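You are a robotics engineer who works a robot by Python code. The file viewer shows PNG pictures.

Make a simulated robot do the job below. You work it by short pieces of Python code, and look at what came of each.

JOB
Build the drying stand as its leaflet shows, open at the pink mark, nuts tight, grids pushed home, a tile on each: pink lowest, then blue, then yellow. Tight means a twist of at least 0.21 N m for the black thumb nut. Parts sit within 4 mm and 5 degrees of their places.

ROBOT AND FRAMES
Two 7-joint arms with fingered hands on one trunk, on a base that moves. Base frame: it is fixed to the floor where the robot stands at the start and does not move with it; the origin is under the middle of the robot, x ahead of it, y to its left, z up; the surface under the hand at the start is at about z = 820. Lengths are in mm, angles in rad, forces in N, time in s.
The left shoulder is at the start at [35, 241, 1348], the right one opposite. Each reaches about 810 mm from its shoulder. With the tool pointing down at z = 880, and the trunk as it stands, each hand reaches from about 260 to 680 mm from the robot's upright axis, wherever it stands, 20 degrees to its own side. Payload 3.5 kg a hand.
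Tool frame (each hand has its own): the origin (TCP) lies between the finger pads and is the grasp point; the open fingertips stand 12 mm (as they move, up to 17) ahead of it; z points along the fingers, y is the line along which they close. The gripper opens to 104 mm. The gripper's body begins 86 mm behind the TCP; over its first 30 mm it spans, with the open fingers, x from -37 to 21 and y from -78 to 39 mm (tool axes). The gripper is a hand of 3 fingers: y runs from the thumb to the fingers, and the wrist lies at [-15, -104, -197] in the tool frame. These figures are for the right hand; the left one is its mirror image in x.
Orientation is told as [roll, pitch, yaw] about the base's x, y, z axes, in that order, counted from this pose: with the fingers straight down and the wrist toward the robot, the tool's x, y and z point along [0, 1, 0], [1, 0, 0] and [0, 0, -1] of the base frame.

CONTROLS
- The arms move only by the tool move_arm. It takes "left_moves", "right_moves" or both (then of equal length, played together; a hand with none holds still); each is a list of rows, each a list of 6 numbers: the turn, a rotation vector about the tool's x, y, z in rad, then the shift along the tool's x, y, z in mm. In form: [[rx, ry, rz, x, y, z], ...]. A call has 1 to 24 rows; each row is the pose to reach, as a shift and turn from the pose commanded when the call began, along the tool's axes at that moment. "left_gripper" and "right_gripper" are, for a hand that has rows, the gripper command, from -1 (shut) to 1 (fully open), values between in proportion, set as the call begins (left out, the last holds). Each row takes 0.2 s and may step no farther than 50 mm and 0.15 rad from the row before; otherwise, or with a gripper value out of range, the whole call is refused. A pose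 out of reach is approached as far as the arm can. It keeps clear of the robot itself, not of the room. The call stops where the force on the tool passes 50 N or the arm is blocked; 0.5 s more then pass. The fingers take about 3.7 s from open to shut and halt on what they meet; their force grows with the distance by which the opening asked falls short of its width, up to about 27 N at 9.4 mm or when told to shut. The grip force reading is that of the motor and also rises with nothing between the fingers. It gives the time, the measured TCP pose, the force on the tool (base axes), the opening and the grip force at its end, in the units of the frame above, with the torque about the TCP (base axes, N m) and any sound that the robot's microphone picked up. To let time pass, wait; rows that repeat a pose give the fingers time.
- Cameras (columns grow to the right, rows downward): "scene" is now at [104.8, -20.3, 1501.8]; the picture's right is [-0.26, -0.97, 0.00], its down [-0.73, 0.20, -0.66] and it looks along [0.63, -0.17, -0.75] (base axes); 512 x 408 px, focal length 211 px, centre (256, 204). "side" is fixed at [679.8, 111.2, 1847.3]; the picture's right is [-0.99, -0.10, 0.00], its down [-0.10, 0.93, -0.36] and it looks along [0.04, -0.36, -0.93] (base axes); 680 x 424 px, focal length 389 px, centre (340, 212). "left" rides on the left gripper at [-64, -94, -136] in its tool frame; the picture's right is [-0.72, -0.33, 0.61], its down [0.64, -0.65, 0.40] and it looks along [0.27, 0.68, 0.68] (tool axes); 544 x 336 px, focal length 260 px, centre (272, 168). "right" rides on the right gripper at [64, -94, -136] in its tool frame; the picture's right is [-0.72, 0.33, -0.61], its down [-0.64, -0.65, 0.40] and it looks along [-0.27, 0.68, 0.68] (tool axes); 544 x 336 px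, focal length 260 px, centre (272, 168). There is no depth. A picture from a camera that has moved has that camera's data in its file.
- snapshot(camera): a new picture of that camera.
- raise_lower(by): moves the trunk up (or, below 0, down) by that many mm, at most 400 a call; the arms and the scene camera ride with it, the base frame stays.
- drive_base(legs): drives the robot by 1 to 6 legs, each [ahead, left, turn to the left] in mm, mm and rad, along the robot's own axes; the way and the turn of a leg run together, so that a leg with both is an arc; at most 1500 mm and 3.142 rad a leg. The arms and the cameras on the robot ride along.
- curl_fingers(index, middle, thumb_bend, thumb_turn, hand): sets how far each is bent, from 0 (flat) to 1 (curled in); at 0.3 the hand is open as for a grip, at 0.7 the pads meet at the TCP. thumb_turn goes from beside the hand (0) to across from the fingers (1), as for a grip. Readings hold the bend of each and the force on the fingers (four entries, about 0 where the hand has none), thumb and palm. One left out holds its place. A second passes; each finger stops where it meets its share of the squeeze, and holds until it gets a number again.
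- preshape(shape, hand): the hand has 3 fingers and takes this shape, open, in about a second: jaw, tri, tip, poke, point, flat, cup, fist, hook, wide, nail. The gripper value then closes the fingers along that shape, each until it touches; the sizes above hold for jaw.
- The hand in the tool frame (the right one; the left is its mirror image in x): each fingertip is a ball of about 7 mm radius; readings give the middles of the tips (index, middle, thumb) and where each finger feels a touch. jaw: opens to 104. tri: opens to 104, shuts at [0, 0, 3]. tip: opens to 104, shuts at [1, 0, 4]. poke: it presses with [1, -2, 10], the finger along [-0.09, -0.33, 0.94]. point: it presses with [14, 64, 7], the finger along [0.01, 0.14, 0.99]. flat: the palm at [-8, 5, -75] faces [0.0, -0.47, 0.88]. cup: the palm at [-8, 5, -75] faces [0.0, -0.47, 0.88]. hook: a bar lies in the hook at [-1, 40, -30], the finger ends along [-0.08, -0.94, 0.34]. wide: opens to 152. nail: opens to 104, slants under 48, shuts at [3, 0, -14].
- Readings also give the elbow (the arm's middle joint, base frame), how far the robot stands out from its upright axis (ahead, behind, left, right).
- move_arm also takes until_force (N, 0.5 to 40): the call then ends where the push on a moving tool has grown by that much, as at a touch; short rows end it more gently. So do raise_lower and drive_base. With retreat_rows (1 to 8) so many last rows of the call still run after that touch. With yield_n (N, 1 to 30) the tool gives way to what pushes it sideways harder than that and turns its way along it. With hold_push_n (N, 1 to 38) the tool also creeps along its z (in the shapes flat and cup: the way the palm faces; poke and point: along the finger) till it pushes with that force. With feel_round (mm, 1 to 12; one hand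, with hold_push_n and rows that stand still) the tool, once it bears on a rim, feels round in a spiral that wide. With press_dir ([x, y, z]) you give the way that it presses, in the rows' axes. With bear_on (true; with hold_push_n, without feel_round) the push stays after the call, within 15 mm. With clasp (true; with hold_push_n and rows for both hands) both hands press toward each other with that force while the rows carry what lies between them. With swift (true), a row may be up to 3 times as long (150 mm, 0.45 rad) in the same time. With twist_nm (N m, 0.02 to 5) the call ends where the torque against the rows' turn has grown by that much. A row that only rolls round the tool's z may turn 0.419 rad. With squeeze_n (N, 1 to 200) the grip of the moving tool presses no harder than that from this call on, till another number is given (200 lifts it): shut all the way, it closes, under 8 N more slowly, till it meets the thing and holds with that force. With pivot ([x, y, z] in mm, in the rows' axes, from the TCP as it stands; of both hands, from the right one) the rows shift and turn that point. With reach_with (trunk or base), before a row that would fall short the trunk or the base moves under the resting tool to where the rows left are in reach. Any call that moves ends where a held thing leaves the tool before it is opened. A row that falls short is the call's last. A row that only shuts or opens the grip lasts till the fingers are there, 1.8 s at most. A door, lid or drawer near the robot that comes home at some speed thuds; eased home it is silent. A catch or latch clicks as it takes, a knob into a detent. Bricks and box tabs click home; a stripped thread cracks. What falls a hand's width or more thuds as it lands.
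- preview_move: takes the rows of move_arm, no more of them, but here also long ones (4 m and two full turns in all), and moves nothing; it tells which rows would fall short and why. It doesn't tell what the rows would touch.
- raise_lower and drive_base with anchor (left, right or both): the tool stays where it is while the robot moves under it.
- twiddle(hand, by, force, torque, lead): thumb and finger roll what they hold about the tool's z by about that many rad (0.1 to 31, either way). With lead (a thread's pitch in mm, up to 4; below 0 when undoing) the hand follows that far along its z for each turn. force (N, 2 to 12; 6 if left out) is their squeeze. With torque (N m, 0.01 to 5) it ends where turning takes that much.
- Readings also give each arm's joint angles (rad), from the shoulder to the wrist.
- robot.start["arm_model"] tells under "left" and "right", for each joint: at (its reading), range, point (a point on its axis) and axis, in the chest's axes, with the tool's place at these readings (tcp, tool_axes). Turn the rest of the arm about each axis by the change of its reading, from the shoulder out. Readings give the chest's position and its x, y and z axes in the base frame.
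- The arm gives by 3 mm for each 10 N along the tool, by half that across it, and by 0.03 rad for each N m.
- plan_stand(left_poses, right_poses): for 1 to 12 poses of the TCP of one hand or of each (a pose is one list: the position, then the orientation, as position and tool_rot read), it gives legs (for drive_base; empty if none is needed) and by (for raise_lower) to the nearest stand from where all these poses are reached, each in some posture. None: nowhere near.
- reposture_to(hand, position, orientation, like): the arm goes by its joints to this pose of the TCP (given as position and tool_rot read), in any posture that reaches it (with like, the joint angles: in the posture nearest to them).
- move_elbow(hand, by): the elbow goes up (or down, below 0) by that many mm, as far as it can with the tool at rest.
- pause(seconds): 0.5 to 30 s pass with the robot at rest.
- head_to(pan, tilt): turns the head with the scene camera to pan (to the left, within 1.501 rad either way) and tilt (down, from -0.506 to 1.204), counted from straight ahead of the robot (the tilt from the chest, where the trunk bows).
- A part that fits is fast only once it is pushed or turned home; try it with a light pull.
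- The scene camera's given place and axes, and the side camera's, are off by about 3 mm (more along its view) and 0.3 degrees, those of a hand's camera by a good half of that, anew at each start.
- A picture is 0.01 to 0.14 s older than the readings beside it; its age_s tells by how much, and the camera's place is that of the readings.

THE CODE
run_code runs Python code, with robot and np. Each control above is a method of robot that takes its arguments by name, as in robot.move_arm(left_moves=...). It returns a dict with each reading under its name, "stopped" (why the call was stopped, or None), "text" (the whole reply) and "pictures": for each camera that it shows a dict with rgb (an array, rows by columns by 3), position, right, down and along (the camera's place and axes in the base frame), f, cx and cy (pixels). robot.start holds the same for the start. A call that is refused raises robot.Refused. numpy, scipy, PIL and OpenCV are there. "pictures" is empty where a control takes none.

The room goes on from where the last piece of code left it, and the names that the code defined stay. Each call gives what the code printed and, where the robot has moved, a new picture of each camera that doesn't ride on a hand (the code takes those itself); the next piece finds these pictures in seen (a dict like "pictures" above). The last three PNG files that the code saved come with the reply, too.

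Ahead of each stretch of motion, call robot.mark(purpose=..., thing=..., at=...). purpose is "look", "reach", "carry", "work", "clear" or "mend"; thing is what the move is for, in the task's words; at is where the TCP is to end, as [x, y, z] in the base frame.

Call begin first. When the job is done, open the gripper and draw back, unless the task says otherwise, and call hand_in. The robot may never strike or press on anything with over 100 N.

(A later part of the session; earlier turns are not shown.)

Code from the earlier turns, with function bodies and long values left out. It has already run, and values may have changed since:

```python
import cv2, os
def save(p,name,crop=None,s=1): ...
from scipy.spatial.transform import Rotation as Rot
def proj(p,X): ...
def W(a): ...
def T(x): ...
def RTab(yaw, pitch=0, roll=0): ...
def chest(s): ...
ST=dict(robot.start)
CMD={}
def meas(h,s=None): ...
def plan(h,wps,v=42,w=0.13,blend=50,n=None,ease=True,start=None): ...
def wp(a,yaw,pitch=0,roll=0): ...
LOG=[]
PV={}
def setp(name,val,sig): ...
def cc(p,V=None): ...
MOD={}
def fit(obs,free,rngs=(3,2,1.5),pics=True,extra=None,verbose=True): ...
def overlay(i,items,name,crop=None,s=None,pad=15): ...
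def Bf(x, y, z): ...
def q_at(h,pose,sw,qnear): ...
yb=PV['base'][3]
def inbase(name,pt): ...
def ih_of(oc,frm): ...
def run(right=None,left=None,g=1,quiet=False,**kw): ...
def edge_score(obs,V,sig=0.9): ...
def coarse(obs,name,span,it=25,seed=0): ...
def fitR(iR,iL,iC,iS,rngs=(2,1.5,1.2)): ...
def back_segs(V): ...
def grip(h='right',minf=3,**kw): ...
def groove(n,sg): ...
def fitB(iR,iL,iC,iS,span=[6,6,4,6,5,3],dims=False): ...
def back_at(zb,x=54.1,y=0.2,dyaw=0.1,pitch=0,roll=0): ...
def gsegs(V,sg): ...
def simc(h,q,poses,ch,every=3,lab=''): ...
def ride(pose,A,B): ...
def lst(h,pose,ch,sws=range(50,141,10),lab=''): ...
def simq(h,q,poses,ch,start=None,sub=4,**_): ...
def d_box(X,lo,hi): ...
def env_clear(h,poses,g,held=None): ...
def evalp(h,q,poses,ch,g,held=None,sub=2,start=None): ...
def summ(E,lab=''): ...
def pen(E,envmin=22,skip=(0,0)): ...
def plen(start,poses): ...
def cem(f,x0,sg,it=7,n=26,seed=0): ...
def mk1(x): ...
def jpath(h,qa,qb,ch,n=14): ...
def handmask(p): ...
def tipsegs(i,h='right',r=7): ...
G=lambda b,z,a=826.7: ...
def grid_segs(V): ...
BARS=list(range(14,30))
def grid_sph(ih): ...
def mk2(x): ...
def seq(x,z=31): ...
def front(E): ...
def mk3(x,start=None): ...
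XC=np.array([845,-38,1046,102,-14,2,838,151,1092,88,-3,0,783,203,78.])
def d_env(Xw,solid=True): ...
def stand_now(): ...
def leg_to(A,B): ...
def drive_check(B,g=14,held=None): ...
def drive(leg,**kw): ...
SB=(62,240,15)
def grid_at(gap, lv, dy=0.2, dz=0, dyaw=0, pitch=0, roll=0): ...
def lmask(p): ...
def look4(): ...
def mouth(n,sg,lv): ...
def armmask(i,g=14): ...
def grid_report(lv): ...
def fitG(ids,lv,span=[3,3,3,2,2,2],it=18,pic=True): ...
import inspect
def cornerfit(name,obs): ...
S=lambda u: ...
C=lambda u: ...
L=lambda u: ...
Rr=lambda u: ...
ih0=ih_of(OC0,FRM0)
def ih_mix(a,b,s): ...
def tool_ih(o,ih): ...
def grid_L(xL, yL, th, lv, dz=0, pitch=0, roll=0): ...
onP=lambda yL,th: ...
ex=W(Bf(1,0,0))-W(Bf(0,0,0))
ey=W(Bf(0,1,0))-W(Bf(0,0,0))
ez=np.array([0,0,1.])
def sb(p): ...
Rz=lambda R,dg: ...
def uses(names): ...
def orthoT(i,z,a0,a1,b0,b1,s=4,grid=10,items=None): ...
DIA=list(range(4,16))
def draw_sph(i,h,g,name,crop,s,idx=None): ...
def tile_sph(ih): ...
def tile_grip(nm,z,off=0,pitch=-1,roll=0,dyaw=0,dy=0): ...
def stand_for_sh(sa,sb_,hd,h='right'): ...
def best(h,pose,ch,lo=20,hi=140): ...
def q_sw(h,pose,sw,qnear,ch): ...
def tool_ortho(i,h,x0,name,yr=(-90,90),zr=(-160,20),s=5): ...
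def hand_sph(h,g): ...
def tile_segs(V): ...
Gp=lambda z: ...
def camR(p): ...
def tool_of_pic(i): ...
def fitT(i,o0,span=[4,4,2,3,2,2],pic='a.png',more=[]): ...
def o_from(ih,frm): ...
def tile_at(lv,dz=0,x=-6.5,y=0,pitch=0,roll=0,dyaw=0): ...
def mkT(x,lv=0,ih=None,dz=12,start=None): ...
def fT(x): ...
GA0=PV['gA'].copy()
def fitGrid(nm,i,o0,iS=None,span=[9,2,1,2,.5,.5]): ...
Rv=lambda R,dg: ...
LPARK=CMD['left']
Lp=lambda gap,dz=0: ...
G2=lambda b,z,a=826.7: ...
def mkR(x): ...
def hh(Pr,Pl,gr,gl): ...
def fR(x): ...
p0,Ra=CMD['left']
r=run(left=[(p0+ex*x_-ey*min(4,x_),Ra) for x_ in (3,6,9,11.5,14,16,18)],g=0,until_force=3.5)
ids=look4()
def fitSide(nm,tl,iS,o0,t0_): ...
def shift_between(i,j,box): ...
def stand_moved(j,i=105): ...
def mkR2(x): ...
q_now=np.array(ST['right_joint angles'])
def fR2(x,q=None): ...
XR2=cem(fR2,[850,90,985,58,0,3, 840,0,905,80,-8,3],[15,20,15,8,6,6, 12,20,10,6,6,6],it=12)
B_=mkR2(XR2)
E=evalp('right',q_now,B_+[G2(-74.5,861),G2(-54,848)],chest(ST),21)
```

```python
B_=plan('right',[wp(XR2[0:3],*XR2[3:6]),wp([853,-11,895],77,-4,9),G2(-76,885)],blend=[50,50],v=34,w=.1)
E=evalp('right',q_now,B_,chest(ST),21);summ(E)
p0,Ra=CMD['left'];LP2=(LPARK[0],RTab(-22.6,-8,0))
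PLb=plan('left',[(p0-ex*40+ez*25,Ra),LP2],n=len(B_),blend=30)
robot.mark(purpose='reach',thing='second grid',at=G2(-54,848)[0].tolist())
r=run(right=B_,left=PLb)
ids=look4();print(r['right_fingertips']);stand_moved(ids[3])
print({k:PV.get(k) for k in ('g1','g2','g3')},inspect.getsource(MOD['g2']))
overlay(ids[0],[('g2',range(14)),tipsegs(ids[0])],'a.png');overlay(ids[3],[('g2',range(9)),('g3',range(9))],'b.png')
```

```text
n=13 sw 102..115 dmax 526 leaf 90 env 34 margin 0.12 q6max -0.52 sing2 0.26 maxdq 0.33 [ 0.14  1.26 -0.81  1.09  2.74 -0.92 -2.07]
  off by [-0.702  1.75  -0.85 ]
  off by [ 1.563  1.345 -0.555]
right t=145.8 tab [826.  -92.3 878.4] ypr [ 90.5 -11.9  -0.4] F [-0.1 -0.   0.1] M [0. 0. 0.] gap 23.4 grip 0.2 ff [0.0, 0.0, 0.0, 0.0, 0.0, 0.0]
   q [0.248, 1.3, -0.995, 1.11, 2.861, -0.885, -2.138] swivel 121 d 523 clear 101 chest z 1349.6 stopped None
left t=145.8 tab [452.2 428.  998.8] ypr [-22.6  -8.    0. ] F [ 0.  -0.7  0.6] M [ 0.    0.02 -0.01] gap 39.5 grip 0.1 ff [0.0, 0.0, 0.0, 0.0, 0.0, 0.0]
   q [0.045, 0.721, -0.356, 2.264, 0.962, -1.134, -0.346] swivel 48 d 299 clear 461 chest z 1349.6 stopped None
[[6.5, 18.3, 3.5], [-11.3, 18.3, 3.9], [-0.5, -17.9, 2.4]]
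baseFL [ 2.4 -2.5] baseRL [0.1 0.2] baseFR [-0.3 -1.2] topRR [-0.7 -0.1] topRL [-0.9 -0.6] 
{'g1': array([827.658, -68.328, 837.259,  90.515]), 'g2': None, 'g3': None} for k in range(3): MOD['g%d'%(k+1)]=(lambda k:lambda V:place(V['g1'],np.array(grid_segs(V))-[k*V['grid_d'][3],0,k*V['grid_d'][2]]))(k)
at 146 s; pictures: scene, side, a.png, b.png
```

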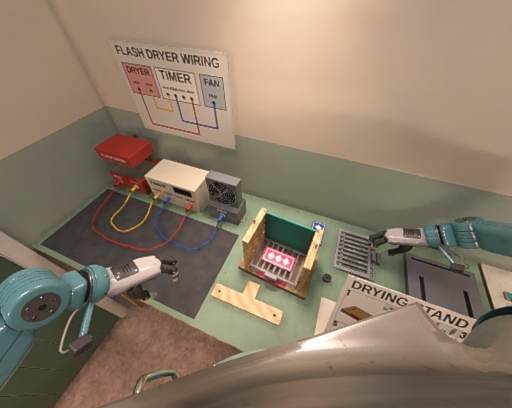

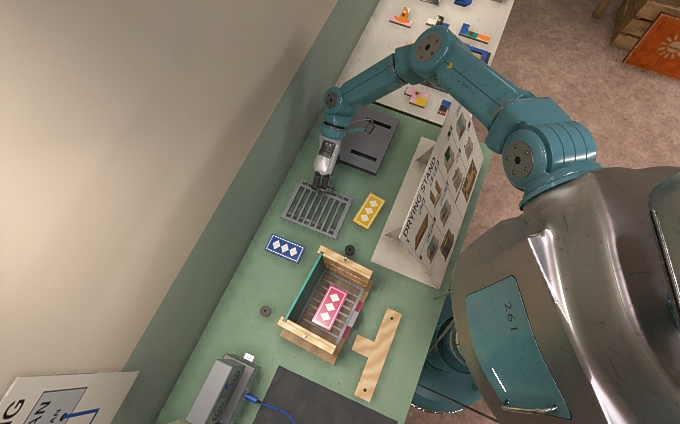

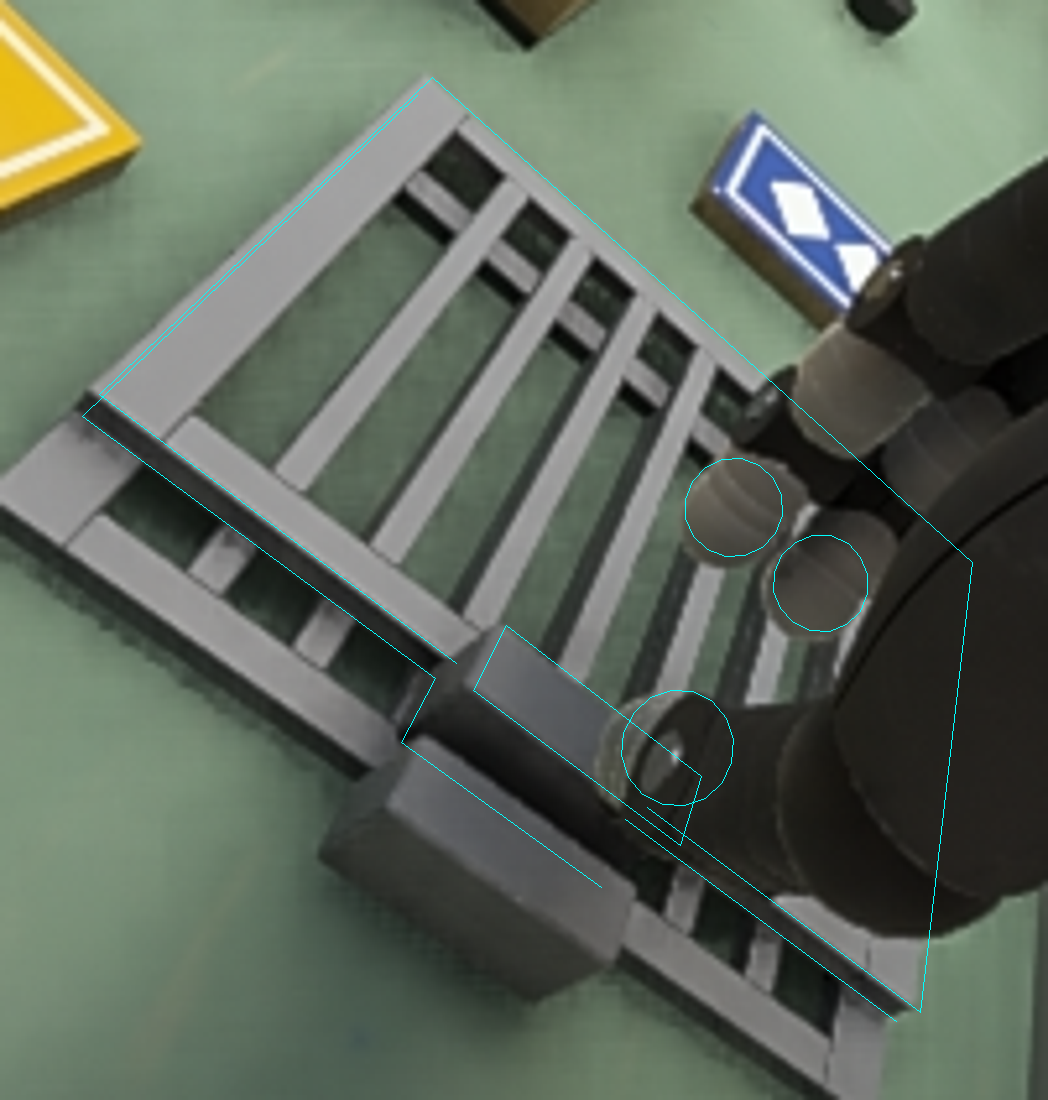

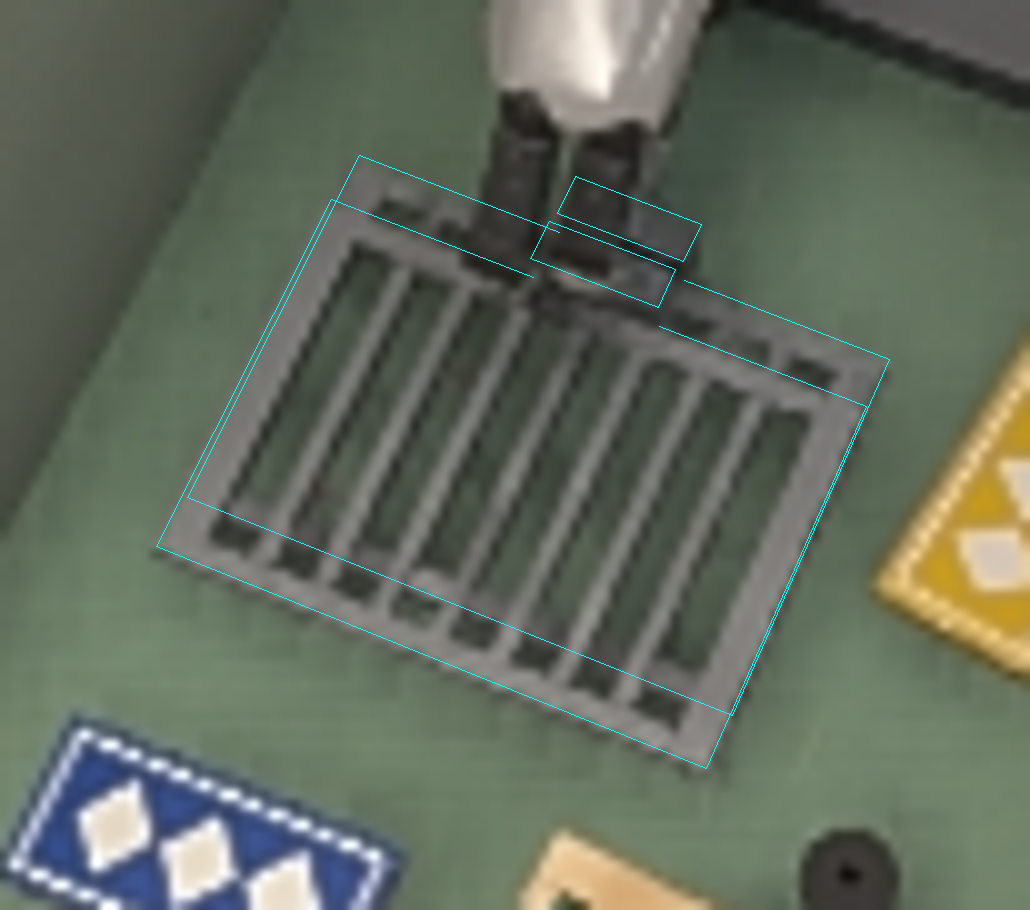

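```python
r=run(right=[G2(-75.5,876),G2(-75,867),G2(-74.5,862),G2(-73,861),G2(-67,860.8),G2(-60,860.7),G2(-54,860.6),G2(-50,860.6),G2(-52.5,860)],g=0,until_force=5)
ids=look4();print(r['right_fingertips'],r.get('right_touch'))
o=PV['g1'];setp('gh',[o[0],o[1]-18.1+19,o[2]-5.8,o[3],0,0],[5,5,.5,3,.3,.3])
ob=[(ids[0],'gh',[0,1,2,3,5,6,7,12]+BARS[:8]),(ids[3],'gh',[2,3,4])]
coarse(ob,'gh',[3,6,.5,4,.2,.2],it=12);fit(ob,['gh'],rngs=(1.5,1))
ih=ih_of(PV['gh'],tool_of_pic(ids[0]));print([np.round(ih[1].T@(np.array(tp)-ih[0]),1).tolist() for tp in ST['right_fingertips']])
overlay(ids[0],[('gh',range(14)),('g3',range(11)),tipsegs(ids[0])],'a.png')
```

```text
off by [ 1.237 -2.177  0.71 ]
right t=148.5 tab [827.9 -72.8 854.9] ypr [ 90.5 -11.8  -0.4] F [-0.2  0.3 -0.2] M [ 0.01 -0.01  0.  ] gap 23.7 grip 0.1 ff [0.1, 0.0, 0.0, 0.1, 0.0, 0.0]
   q [0.145, 1.152, -0.723, 1.031, 2.595, -0.911, -2.021] swivel 107 d 533 clear 62 chest z 1350.0 stopped None
[[6.5, 18.3, 3.5], [-11.3, 18.3, 3.9], [0.3, -19.3, 3.3]] None
coarse [ 0.7 -1.3  0.3  1.2  0.   0.1]
gh [829.27, -68.29, 831.48, 91.63, 0.03, 0.02] +-[0.37, 0.45, 0.39, 0.13, 0.15, 0.15]
pic187 [0.3853, 0.3145, 0.0419, -0.0007, 0.0009, -0.0] 
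rms [(187, 'gh', 0.14), (190, 'gh', 0.11)]
[[14.0, 8.1, 23.2], [13.7, -9.7, 23.0], [-23.0, 2.6, 15.7]]
at 149 s; pictures: scene, side, a.png
```

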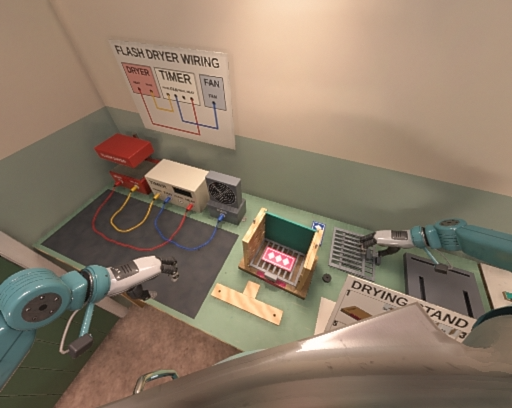

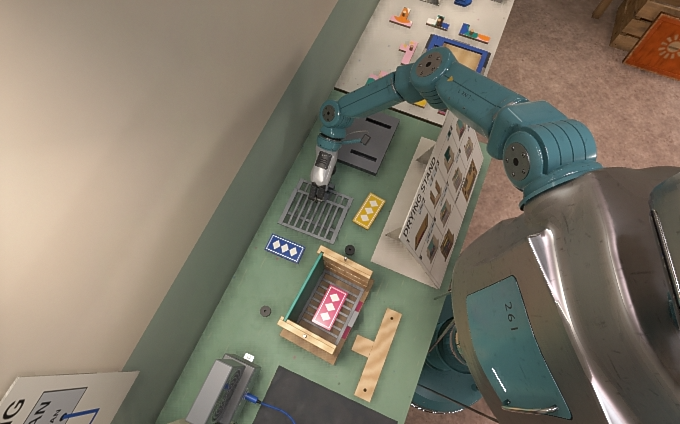

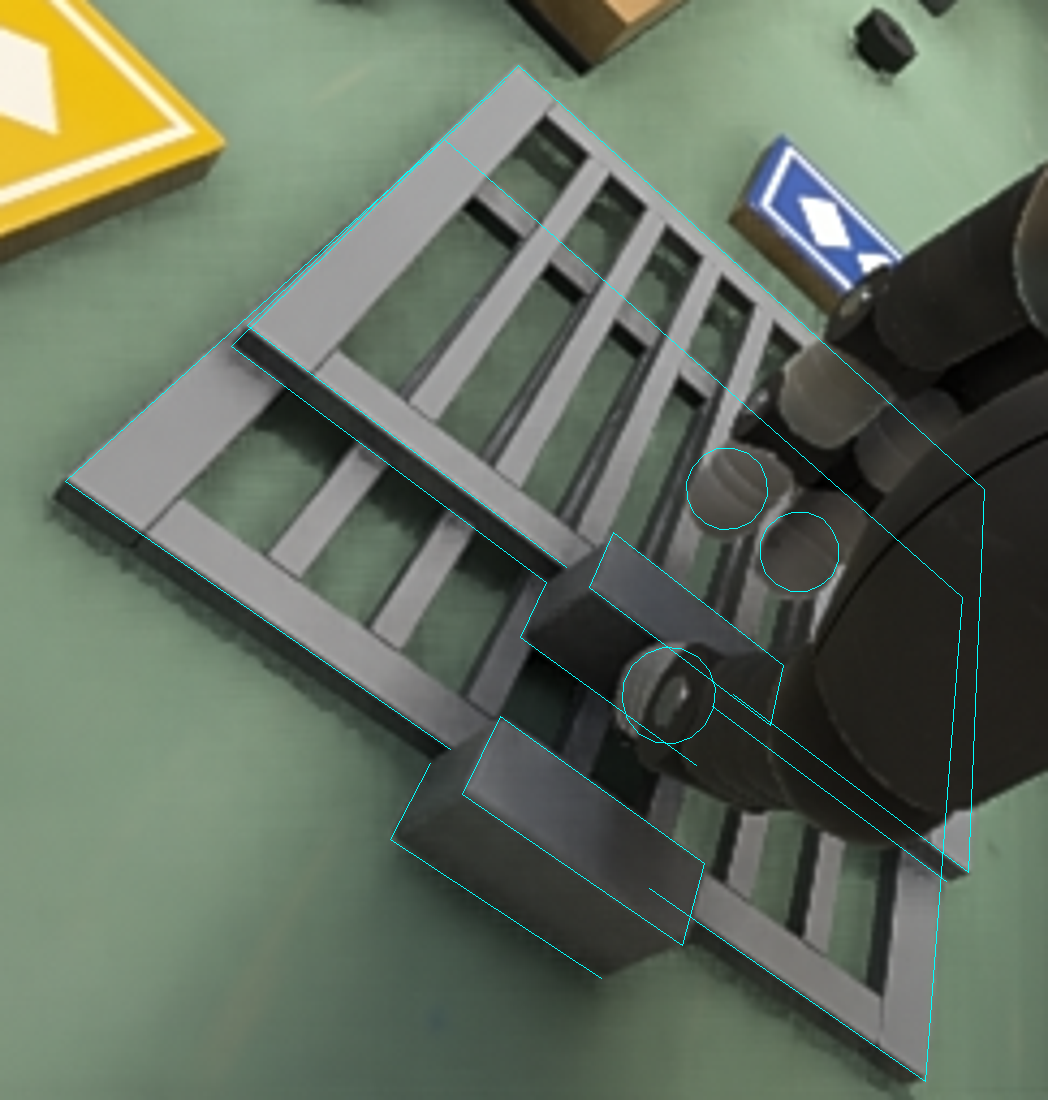

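```python
GG2=lambda z,b=-72.7:wp([828.3,b,z],91.3,-12)
r=run(right=[GG2(851,-72),GG2(846),GG2(843),GG2(842)],g=0,until_force=4)
assert not r['stopped']
grip(squeeze_n=20,minf=10)
p0,Ra=CMD['right']
robot.mark(purpose='carry',thing='second grid',at=tool_ih(grid_at(9,1),ih0)[0].tolist())
r=run(right=[(p0+ez*z_,Ra) for z_ in (4,13,27,43,52)])
ids=look4();print(r['right_fingertips'],r.get('right_touch'))
setp('gh',o_from(ih0,tool_of_pic(ids[0])),[5,5,3,3,3,3]);armmask(ids[3])
ob=[(ids[0],'gh',[0,1,2,3,5,6,7,12]+BARS[:8]),(ids[3],'gh',[2,3,4])]
coarse(ob,'gh',[3,3,3,4,4,3],it=20);fit(ob,['gh'],rngs=(1.5,1))
ihg=ih_of(PV['gh'],tool_of_pic(ids[0]));print([np.round(ihg[1].T@(np.array(tp)-ihg[0]),1).tolist() for tp in ST['right_fingertips']]);HG=grid_sph(ihg)
overlay(ids[0],[('gh',range(14)),('g3',range(11))],'a.png')
E=evalp('right',ST['right_joint angles'],mk3(np.array(XC)),chest(ST),14,HG);summ(E);print(np.round(E['q'],2))
```

```text
off by [ 1.696 -2.601  1.668]
right t=149.9 tab [830.  -75.3 843.7] ypr [ 91.2 -11.8  -0.4] F [-0.5  0.   0.6] M [ 0.   -0.04  0.02] gap 20.7 grip 0.0 ff [0.0, 0.1, 0.0, 0.0, 0.7, 0.0]
   q [0.147, 1.082, -0.646, 0.942, 2.498, -0.977, -2.021] swivel 102 d 543 clear 45 chest z 1349.9 stopped None
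  off by [ 1.895 -2.958  1.391]
right t=151.2 tab [830.2 -75.7 843.4] ypr [ 91.2 -11.8  -0.4] F [-0.2 -0.2  0. ] M [-0.04  0.01  0.01] gap 10.5 grip 20.4 ff [10.9, 6.7, 0.0, 0.1, 17.6, 0.0]
   q [0.147, 1.082, -0.646, 0.941, 2.498, -0.977, -2.021] swivel 102 d 543 clear 45 chest z 1349.8 stopped None
   tips [[5.1, 13.2, 3.5], [-10.8, 12.4, 4.4], [-0.5, -9.9, 1.6]] touch [[5.1, 7.6, 3.6], [-9.9, 7.7, 2.6], [-0.4, -5.2, 3.0]]
  off by [ 1.842 -1.937 -0.078]
right t=152.8 tab [830.1 -74.6 893.9] ypr [ 91.3 -11.8  -0.4] F [ 0.3  0.4 -0.8] M [ 0.   -0.01  0.01] gap 10.4 grip 19.4 ff [11.0, 6.6, 0.2, 0.0, 17.6, 0.1]
   q [-0.007, 1.234, -0.517, 1.185, 2.517, -0.911, -1.908] swivel 105 d 513 clear 82 chest z 1350.0 stopped None
[[5.1, 13.2, 3.5], [-10.8, 12.4, 4.4], [-0.5, -9.9, 1.6]] [[6.4, 9.4, 3.4], [-10.3, 8.0, 2.3], [-0.2, -4.3, 2.7]]
coarse [-0.6  0.7 -0.7 -3.4  2.1 -0.6]
gh [828.95, -66.09, 884.54, 89.37, 0.54, 0.0] +-[0.38, 0.45, 0.62, 0.13, 0.17, 0.17]
pic191 [0.7122, 0.4256, 0.1147, -0.0008, 0.0015, -0.0001] 
rms [(191, 'gh', 0.31), (194, 'gh', 0.15)]
[[5.1, 6.0, 9.3], [5.0, -10.0, 8.4], [-17.7, -0.4, 6.3]]
 n=12 sw 105..72 dmax 507 leaf 94 env 14 margin 0.34 q6max -0.82 sing2 0.14 maxdq 0.25 [ 0.62  1.09 -0.72  2.02  1.17 -0.82  0.01]
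[[ 0.    1.28 -0.52  1.23  2.52 -0.93 -1.87]
 [ 0.03  1.35 -0.51  1.29  2.52 -0.97 -1.81]
 [ 0.08  1.4  -0.5   1.34  2.51 -1.03 -1.75]
 [ 0.15  1.43 -0.49  1.4   2.47 -1.07 -1.65]
 [ 0.24  1.43 -0.49  1.48  2.37 -1.06 -1.48]
 [ 0.35  1.39 -0.5   1.57  2.2  -1.02 -1.26]
 [ 0.47  1.33 -0.55  1.65  2.01 -1.   -1.02]
 [ 0.6   1.25 -0.6   1.71  1.81 -1.01 -0.79]
 [ 0.69  1.17 -0.66  1.77  1.64 -1.01 -0.56]
 [ 0.71  1.12 -0.7   1.85  1.47 -0.97 -0.34]
 [ 0.65  1.1  -0.72  1.98  1.26 -0.84 -0.09]
 [ 0.62  1.09 -0.72  2.02  1.17 -0.82  0.01]]
at 153 s; pictures: scene, side, a.png
```

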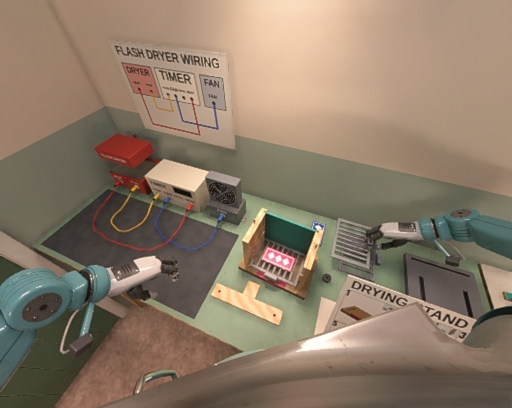

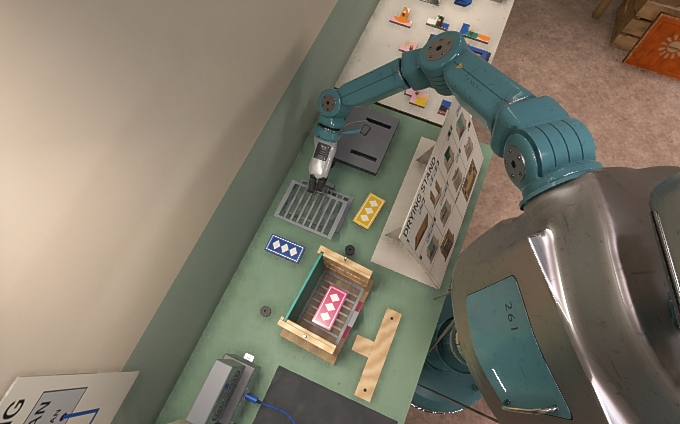

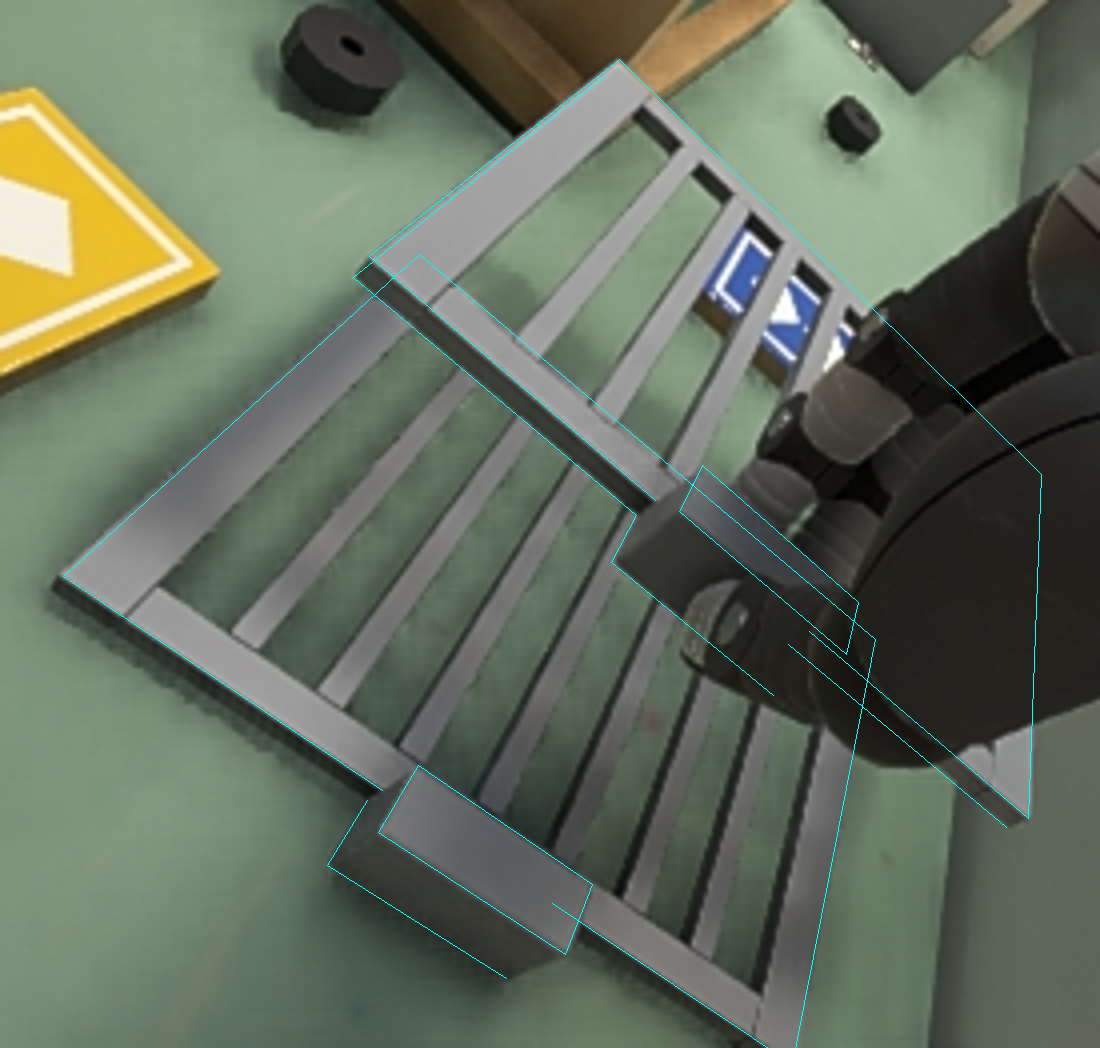

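```python
def drive_clear(pose,A,B,g,held):
    leg,path=leg_to(A,B);return env_clear('right',[ride(pose,A,s) for s in path],g,held).min()
def fC(x):
    Pp=mk3(x);E=evalp('right',ST['right_joint angles'],Pp,chest(ST),14,HG)
    return pen(E,24)+plen(CMD['right'],Pp)+60*max(0,E['q'][:,1].max()-1.42)+.5*max(0,25-drive_clear(Pp[-1],stand_now(),SB,14,HG))
print(fC(np.array(XC)))
XC2=cem(fC,XC,[4,8,8,3,3,3,5,8,6,3,3,3,5,5,2],it=8)
Pp=mk3(XC2);E=evalp('right',ST['right_joint angles'],Pp,chest(ST),14,HG);summ(E);print(np.round(E['env']),drive_clear(Pp[-1],stand_now(),SB,14,HG))
```

```text
15.786804419529478
cem 14.6 [ 847.  -34. 1046.  102.  -15.    0.  834.  166. 1094.   90.   -3.   -2.  787.  200.   79.]
 n=12 sw 105..73 dmax 507 leaf 94 env 16 margin 0.33 q6max -0.81 sing2 0.13 maxdq 0.25 [ 0.62  1.1  -0.71  2.    1.21 -0.81 -0.04]
[32. 30. 29. 27. 25. 24. 21. 17. 17. 17. 20. 21. 21. 22. 23. 24. 27. 27. 29. 31. 38. 44. 42. 41.] 32.44096608542521
at 153 s; pictures: none, as the robot has not moved
```

```python
r=run(right=Pp);print(r['right_fingertips'])
leg,cl=drive_check(SB,14,HG);assert cl>18 and not r['stopped']
drive(leg)
ids=look4();armmask(ids[3]);armmask(ids[2])
setp('gh',o_from(ihg,tool_of_pic(ids[0])),[5,5,3,3,3,3])
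ob=[(ids[0],'gh',[0,1,2,3,5,6,7,12]+BARS[:8]),(ids[3],'gh',[2,3,4]),(ids[2],'gh',[2,3,4])]
coarse(ob,'gh',[3,3,3,4,4,3],it=15);fit(ob,['gh'],rngs=(1.5,1))
ihg=ih_of(PV['gh'],tool_of_pic(ids[0]));print([np.round(ihg[1].T@(np.array(tp)-ihg[0]),1).tolist() for tp in ST['right_fingertips']]);HG=grid_sph(ihg)
overlay(ids[0],[('gh',range(14))],'a.png')
lv=1
def mkD(lv): return plan('right',[tool_ih(grid_at(34,lv,dz=1070-841.2-PV['gr'][lv],dyaw=6),ihg),tool_ih(grid_at(26,lv,dz=25,dyaw=-2),ihg),tool_ih(grid_L(-72,81,-3.5,lv),ihg)],blend=[40,20],v=34,w=.11)
Pd=mkD(lv);E=evalp('right',ST['right_joint angles'],Pd,chest(ST),14,HG);summ(E);print(np.round(E['env']))
```

```text
right t=155.6 tab [ 785.   200.2 1075.9] ypr [ 78.8 -11.8  -0.2] F [-0.3 -0.8 -1.4] M [-0.06  0.   -0.01] gap 9.8 grip 20.0 ff [10.1, 6.8, 0.1, 0.0, 17.0, 0.0]
   q [0.611, 1.094, -0.695, 2.011, 1.204, -0.824, -0.033] swivel 73 d 360 clear 98 chest z 1348.3 stopped None
[[5.9, 11.9, 4.3], [-10.4, 14.5, 4.1], [-0.8, -9.6, 2.3]]
drive [274.6 108.7  37. ] -> (62, 240, 15) [-134.29  212.54   -0.38] {'right': 32, 'left': 178, 'arm': 73}
stand [ 64.4 238.2  15.5] None
right t=157.9 tab [ 573.9  136.  1076.4] ypr [ 57.3 -11.8  -0.1] F [-0.8 -0.1 -0.9] M [-0.04  0.03 -0.01] gap 8.7 grip 19.4 ff [11.0, 6.4, 0.1, 0.0, 17.7, 0.0]
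   q [0.611, 1.096, -0.695, 2.009, 1.208, -0.824, -0.038] swivel 73 d 360 clear 122 chest z 1349.5 stopped None
coarse [-1.3  1.1  0.1  2.  -3.5 -1.1]
gh [578.33, 142.65, 1066.01, 57.66, -2.82, 0.32] +-[0.34, 0.33, 0.62, 0.13, 0.18, 0.23]
pic195 [0.5595, 0.2486, 0.3262, -0.0005, 0.0009, -0.0] 
pic197 [0.0212, 0.0021, -0.0391, 0.0002, 0.0002, 0.0] 
rms [(195, 'gh', 0.14), (198, 'gh', 0.24), (197, 'gh', 0.16)]
[[3.0, 5.5, 9.8], [4.6, -10.7, 9.4], [-18.5, 0.4, 6.1]]
 n=15 sw 72..74 dmax 379 leaf 127 env 0 margin 0.01 q6max -0.84 sing2 0.48 maxdq 0.29 [ 0.9   0.49 -1.67  1.92  0.08 -1.72  1.94]
[38. 39. 41. 45. 49. 50. 51. 50. 51. 53. 56. 55. 56. 58. 62. 61. 60. 60. 51. 43. 31. 22. 21. 21. 21. 19. 13.  7.  4.  1.]
at 158 s; pictures: scene, side, a.png
```

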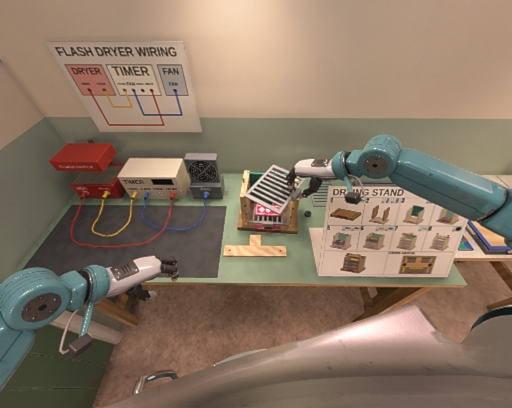

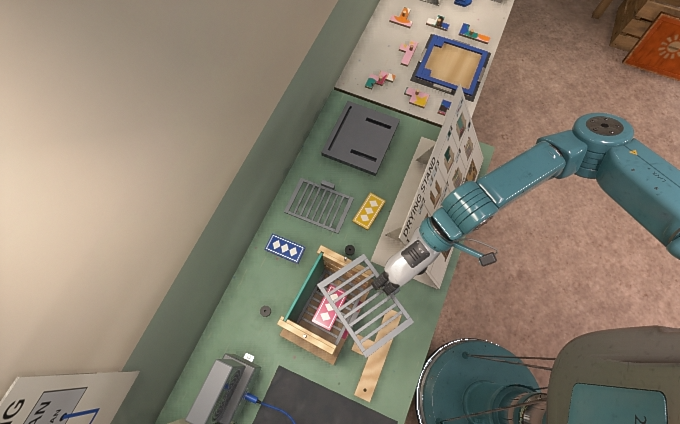

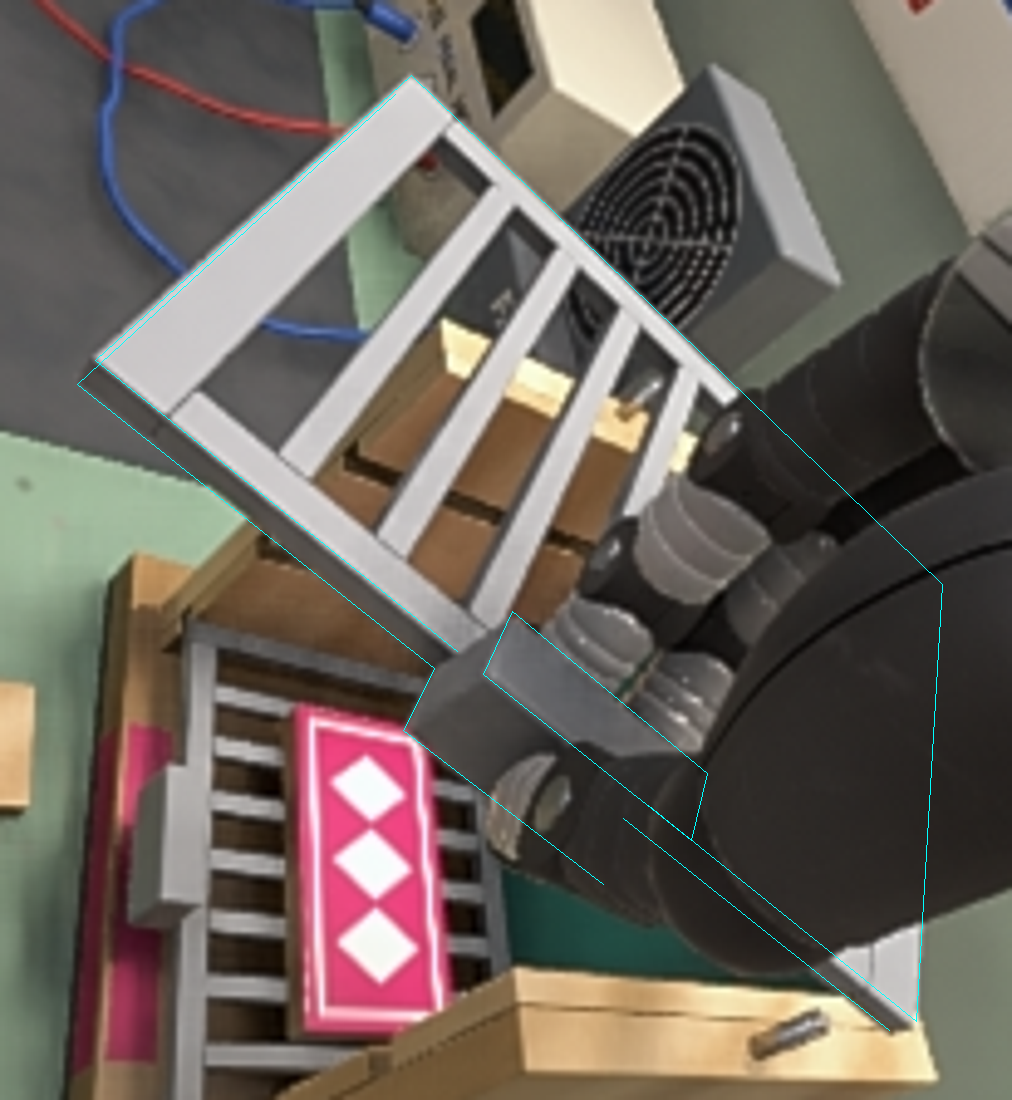

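```python
def stand_segs(V):
    o=V['std'];c=W(PV['base'][:3]);R=Rot.from_euler('z',np.radians(o[2])).as_matrix()
    S_=np.concatenate([MOD['base'](PV)[:2],MOD['sLf'](PV)[:4],MOD['sRf'](PV)[:4]])
    return (S_-c)@R.T+c+ex*o[0]+ey*o[1]
MOD['std']=stand_segs
for i in (105,125,133,186,190,194):
    setp('std',[0,0,0],[3,3,2]);fit([(i,'std',None)],['std'],rngs=(1.5,1),verbose=False);print(i,LOG[i]['cam'],np.round(PV['std'],2))
def mkD(x,lv): return plan('right',[tool_ih(grid_at(x[0],lv,dy=x[1],dz=x[2]-841.2-PV['gr'][lv],dyaw=x[3],pitch=x[4],roll=x[5]),ihg),tool_ih(grid_at(x[6],lv,dz=25,dyaw=x[7]),ihg),tool_ih(grid_L(-73,81,-3.5,lv),ihg)],blend=[40,20],v=34,w=.1)
def fD(x):
    Pp=mkD(x,lv);E=evalp('right',ST['right_joint angles'],Pp,chest(ST),14,HG)
    return pen(E,20,(0,5))+plen(CMD['right'],Pp)+.1*np.clip(abs(x[4:6])-5,0,None).sum()
XD=cem(fD,[42,10,1050,14,0,-3,28,0],[5,10,8,4,3,3,3,2],it=7)
Pd=mkD(XD,lv);E=evalp('right',ST['right_joint angles'],Pd,chest(ST),14,HG);summ(E);print(np.round(E['env']))
```

```text
105 side [-0.06 -0.09  0.06]
125 side [ 0.57 -0.12  0.01]
133 side [ 0.64 -0.14  0.08]
186 side [ 0.6  -0.13  0.05]
190 side [ 0.6  -0.13  0.05]
194 side [ 0.6  -0.13  0.05]
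cem 12.5 [  36.   50. 1039.   11.   -6.   -5.   34.   -3.]
 n=14 sw 72..31 dmax 378 leaf 125 env 1 margin 0.16 q6max -0.83 sing2 0.49 maxdq 0.24 [ 0.28  0.34 -0.95  1.93 -0.4  -1.62  1.32]
[38. 38. 40. 43. 47. 47. 47. 47. 46. 46. 45. 44. 44. 43. 44. 44. 43. 42. 38. 35. 30. 28. 27. 25. 17.  9.  6.  2.]
at 158 s; pictures: none, as the robot has not moved
```

```python
for n_ in ('sLf','sRf'): PV[n_][:3]+=T(ex)*0.65
push=[tool_ih(grid_at(-g_,lv),ihg) for g_ in (20,60,90,118)]
E=evalp('right',ST['right_joint angles'],Pd+push,chest(ST),14);summ(E);assert E['cl'].min()>40
r=run(right=Pd);print(r['right_fingertips'])
ids=look4();setp('gh',o_from(ihg,tool_of_pic(ids[0])),[10,10,10,3,3,3])
fitG(ids,lv,span=[3,3,3,3,3,2],it=22)
save(LOG[ids[1]],'c.png',s=2)
```

```text
n=18 sw 72..41 dmax 447 leaf 120 env 46 margin 0.16 q6max -0.83 sing2 0.49 maxdq 0.24 [ 0.51  0.36 -0.83  1.59 -0.15 -1.32  1.18]
  off by [-0.541 -3.    -1.28 ]
right t=161.2 tab [488.2 220.1 920.6] ypr [-8.  -9.3 -0.8] F [-0.4  0.6 -1.8] M [-0.02  0.04  0.01] gap 8.7 grip 19.7 ff [11.0, 6.5, 0.0, 0.1, 17.5, 0.1]
   q [0.284, 0.346, -0.955, 1.927, -0.398, -1.621, 1.326] swivel 33 d 379 clear 203 chest z 1349.3 stopped None
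[[5.3, 11.0, 3.1], [-10.9, 12.6, 3.9], [0.6, -11.1, 4.2]]
coarse [-0.1  1.1 -0.1 -0.5 -0.9  0.3]
gh [497.19, 219.52, 909.86, -8.23, -0.82, -0.24] +-[0.23, 0.15, 0.27, 0.1, 0.15, 0.15]
pic199 [0.0964, -0.33, 0.602, -0.0001, 0.0006, -0.0] 
pic200 [0.032, -0.5105, 0.1533, 0.0, -0.0, -0.001] 
pic201 [0.0581, -0.0744, -0.0165, 0.0003, 0.0004, -0.0003] 
rms [(199, 'gh', 0.23), (200, 'gh', 0.29), (201, 'gh', 0.2), (202, 'gh', 0.12), (199, 'sLf', 0.07), (199, 'mat', 0.05), (199, 'bar', 0.36), (200, 'sLf', 0.18), (200, 'sRf', 0.22), (200, 'bar', 0.33), (200, 'gR', 0.21), (201, 'base', 0.15), (201, 'sLf', 0.24), (201, 'sRf', 0.21), (201, 'bar', 0.21)]
rearL [-7.1 -5.   0.5] rearR [-18.5  -4.6   1.2] front [-127.3    3.1   -0.8] yaw -3.97 pitch -0.82 roll -0.24
at 161 s; pictures: scene, side, a.png, b.png, c.png
```

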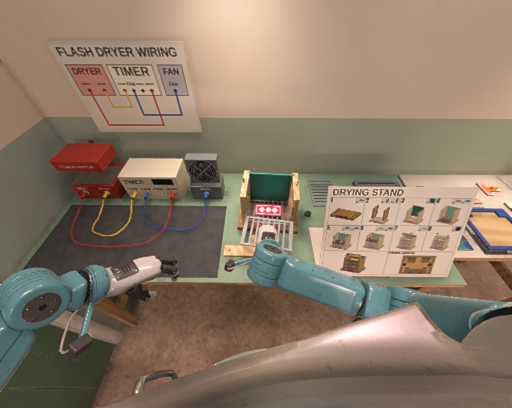

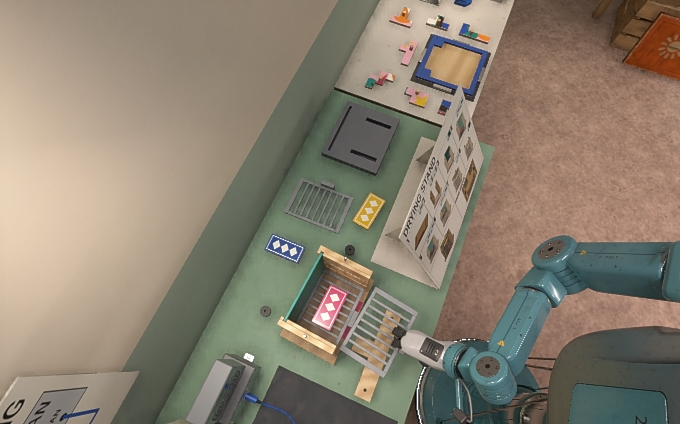

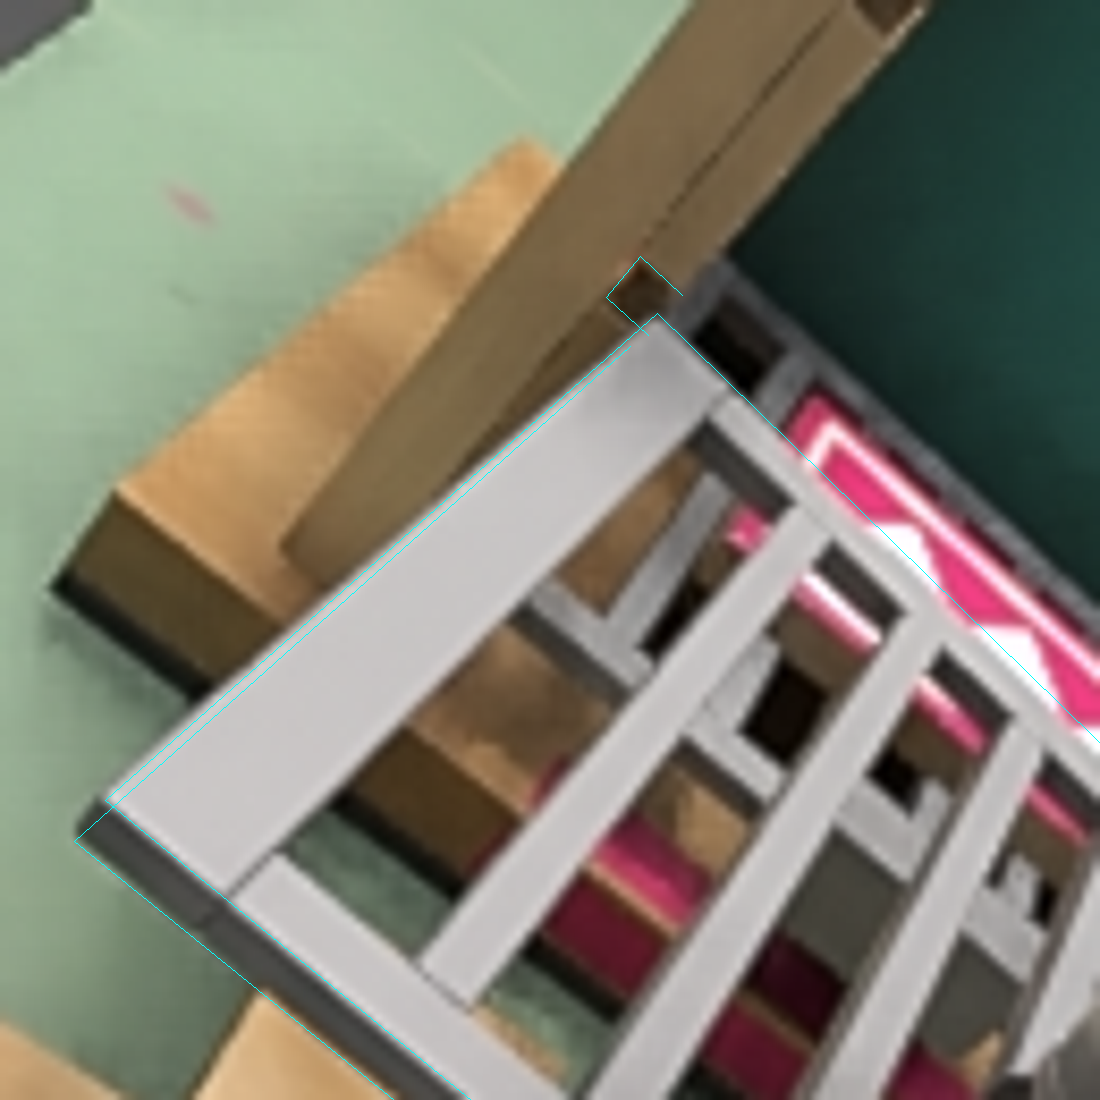

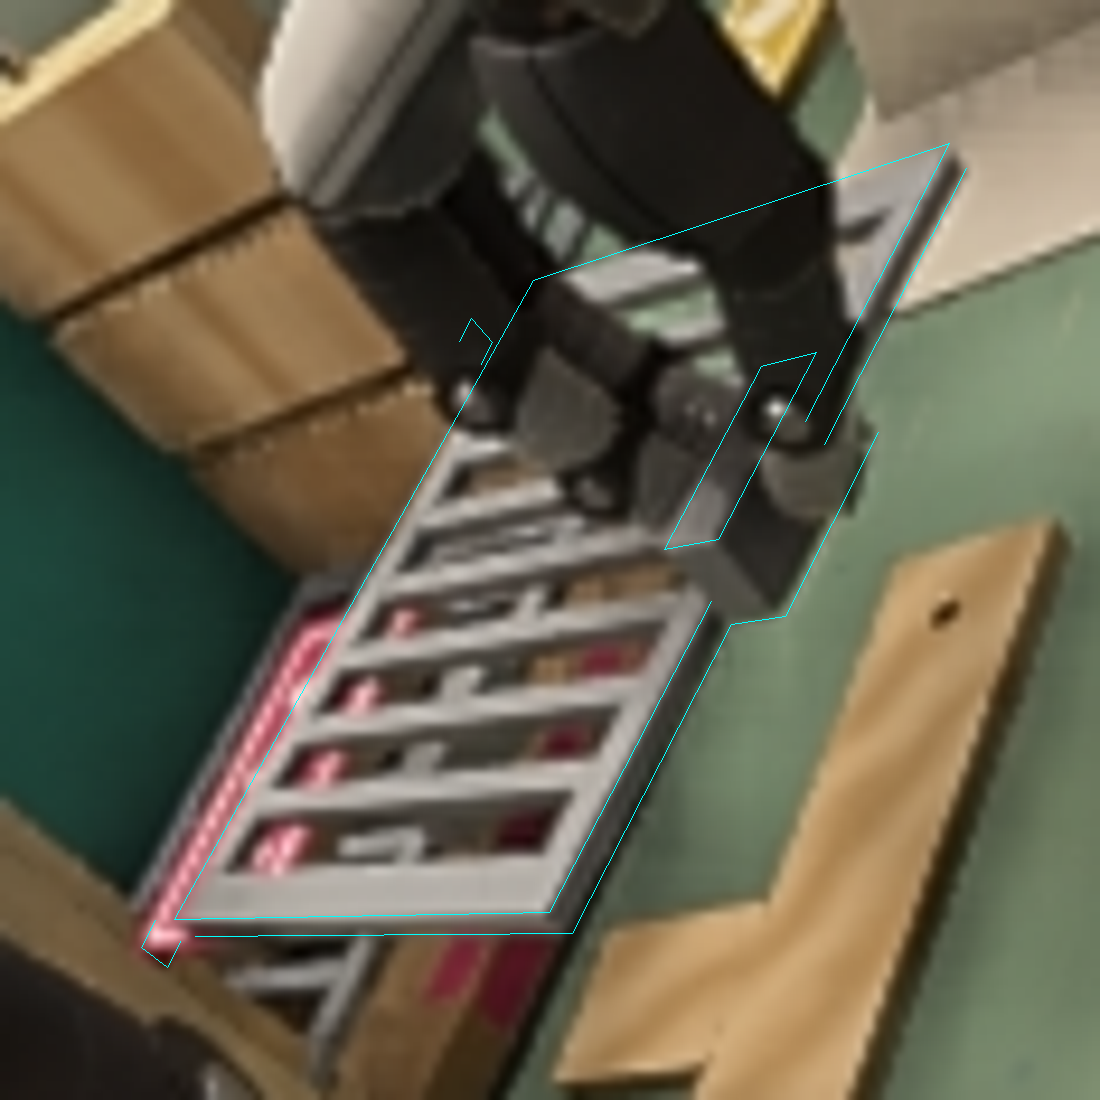

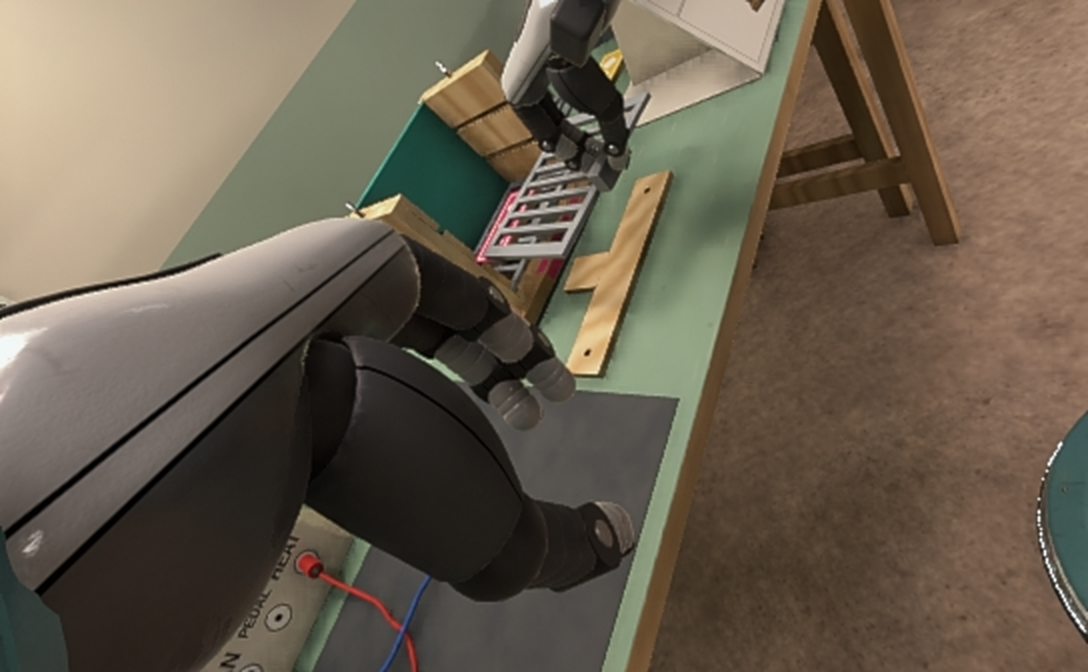

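```python
def frm_mix(k=.7):
    p,R=CMD['right'];return (meas('right')[0]*k+p*(1-k),R)
ih1=ih_of(PV['gh'],frm_mix(.7))
os_=[grid_L(-70.5,80,-3.7,lv,dz=-.3),grid_L(-68,81,-3.5,lv,dz=-.3),grid_L(-66.7,81,-3.5,lv,dz=-.3)]
robot.mark(purpose='work',thing='second grid into the middle groove',at=tool_ih(grid_at(-117,lv),ih1)[0].tolist())
r=run(right=[tool_ih(o,ih1) for o in os_],g=0);print(r['right_fingertips'],T(meas('right')[0]-CMD['right'][0]))
ids=look4();setp('gh',os_[-1],[10,10,10,3,3,3]);fitG(ids,lv,span=[3,3,3,2,2,2],it=18)
```

```text
right t=162.1 tab [493.3 222.1 920.6] ypr [-7.5 -8.3 -0.6] F [ 0.1 -0.7 -0.8] M [0.01 0.07 0.03] gap 8.7 grip 20.0 ff [11.1, 6.5, 0.1, 0.0, 17.6, 0.1]
   q [0.297, 0.346, -0.939, 1.916, -0.363, -1.607, 1.309] swivel 33 d 381 clear 198 chest z 1349.3 stopped None
[[5.3, 11.0, 3.1], [-10.9, 12.6, 3.9], [0.6, -11.1, 4.2]] [-1.355  0.104 -0.758]
coarse [-1.3  0.2 -0.4 -0.3  0.3  0.1]
gh [502.39, 220.73, 909.62, -7.88, 0.47, 0.22] +-[0.23, 0.14, 0.28, 0.09, 0.14, 0.12]
pic203 [-0.0123, 0.0306, 0.5403, -0.0003, 0.0008, -0.0003] 
pic204 [-0.0856, -0.5643, 0.1216, 0.0002, 0.0001, -0.0003] 
pic205 [0.0374, -0.112, 0.1059, 0.0007, 0.0002, -0.0003] 
rms [(203, 'gh', 0.22), (204, 'gh', 0.22), (205, 'gh', 0.21), (206, 'gh', 0.11), (203, 'sLf', 0.12), (203, 'mat', 0.05), (204, 'sLf', 0.18), (204, 'sRf', 0.24), (204, 'bar', 0.34), (204, 'gR', 0.3), (205, 'base', 0.16), (205, 'sLf', 0.23), (205, 'sRf', 0.23), (205, 'bar', 0.77)]
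rearL [-2.5 -2.7 -1.6] rearR [-12.9  -2.3  -2.3] front [-122.3    4.8   -1. ] yaw -3.62 pitch 0.47 roll 0.22
at 162 s; pictures: scene, side, a.png, b.png
```

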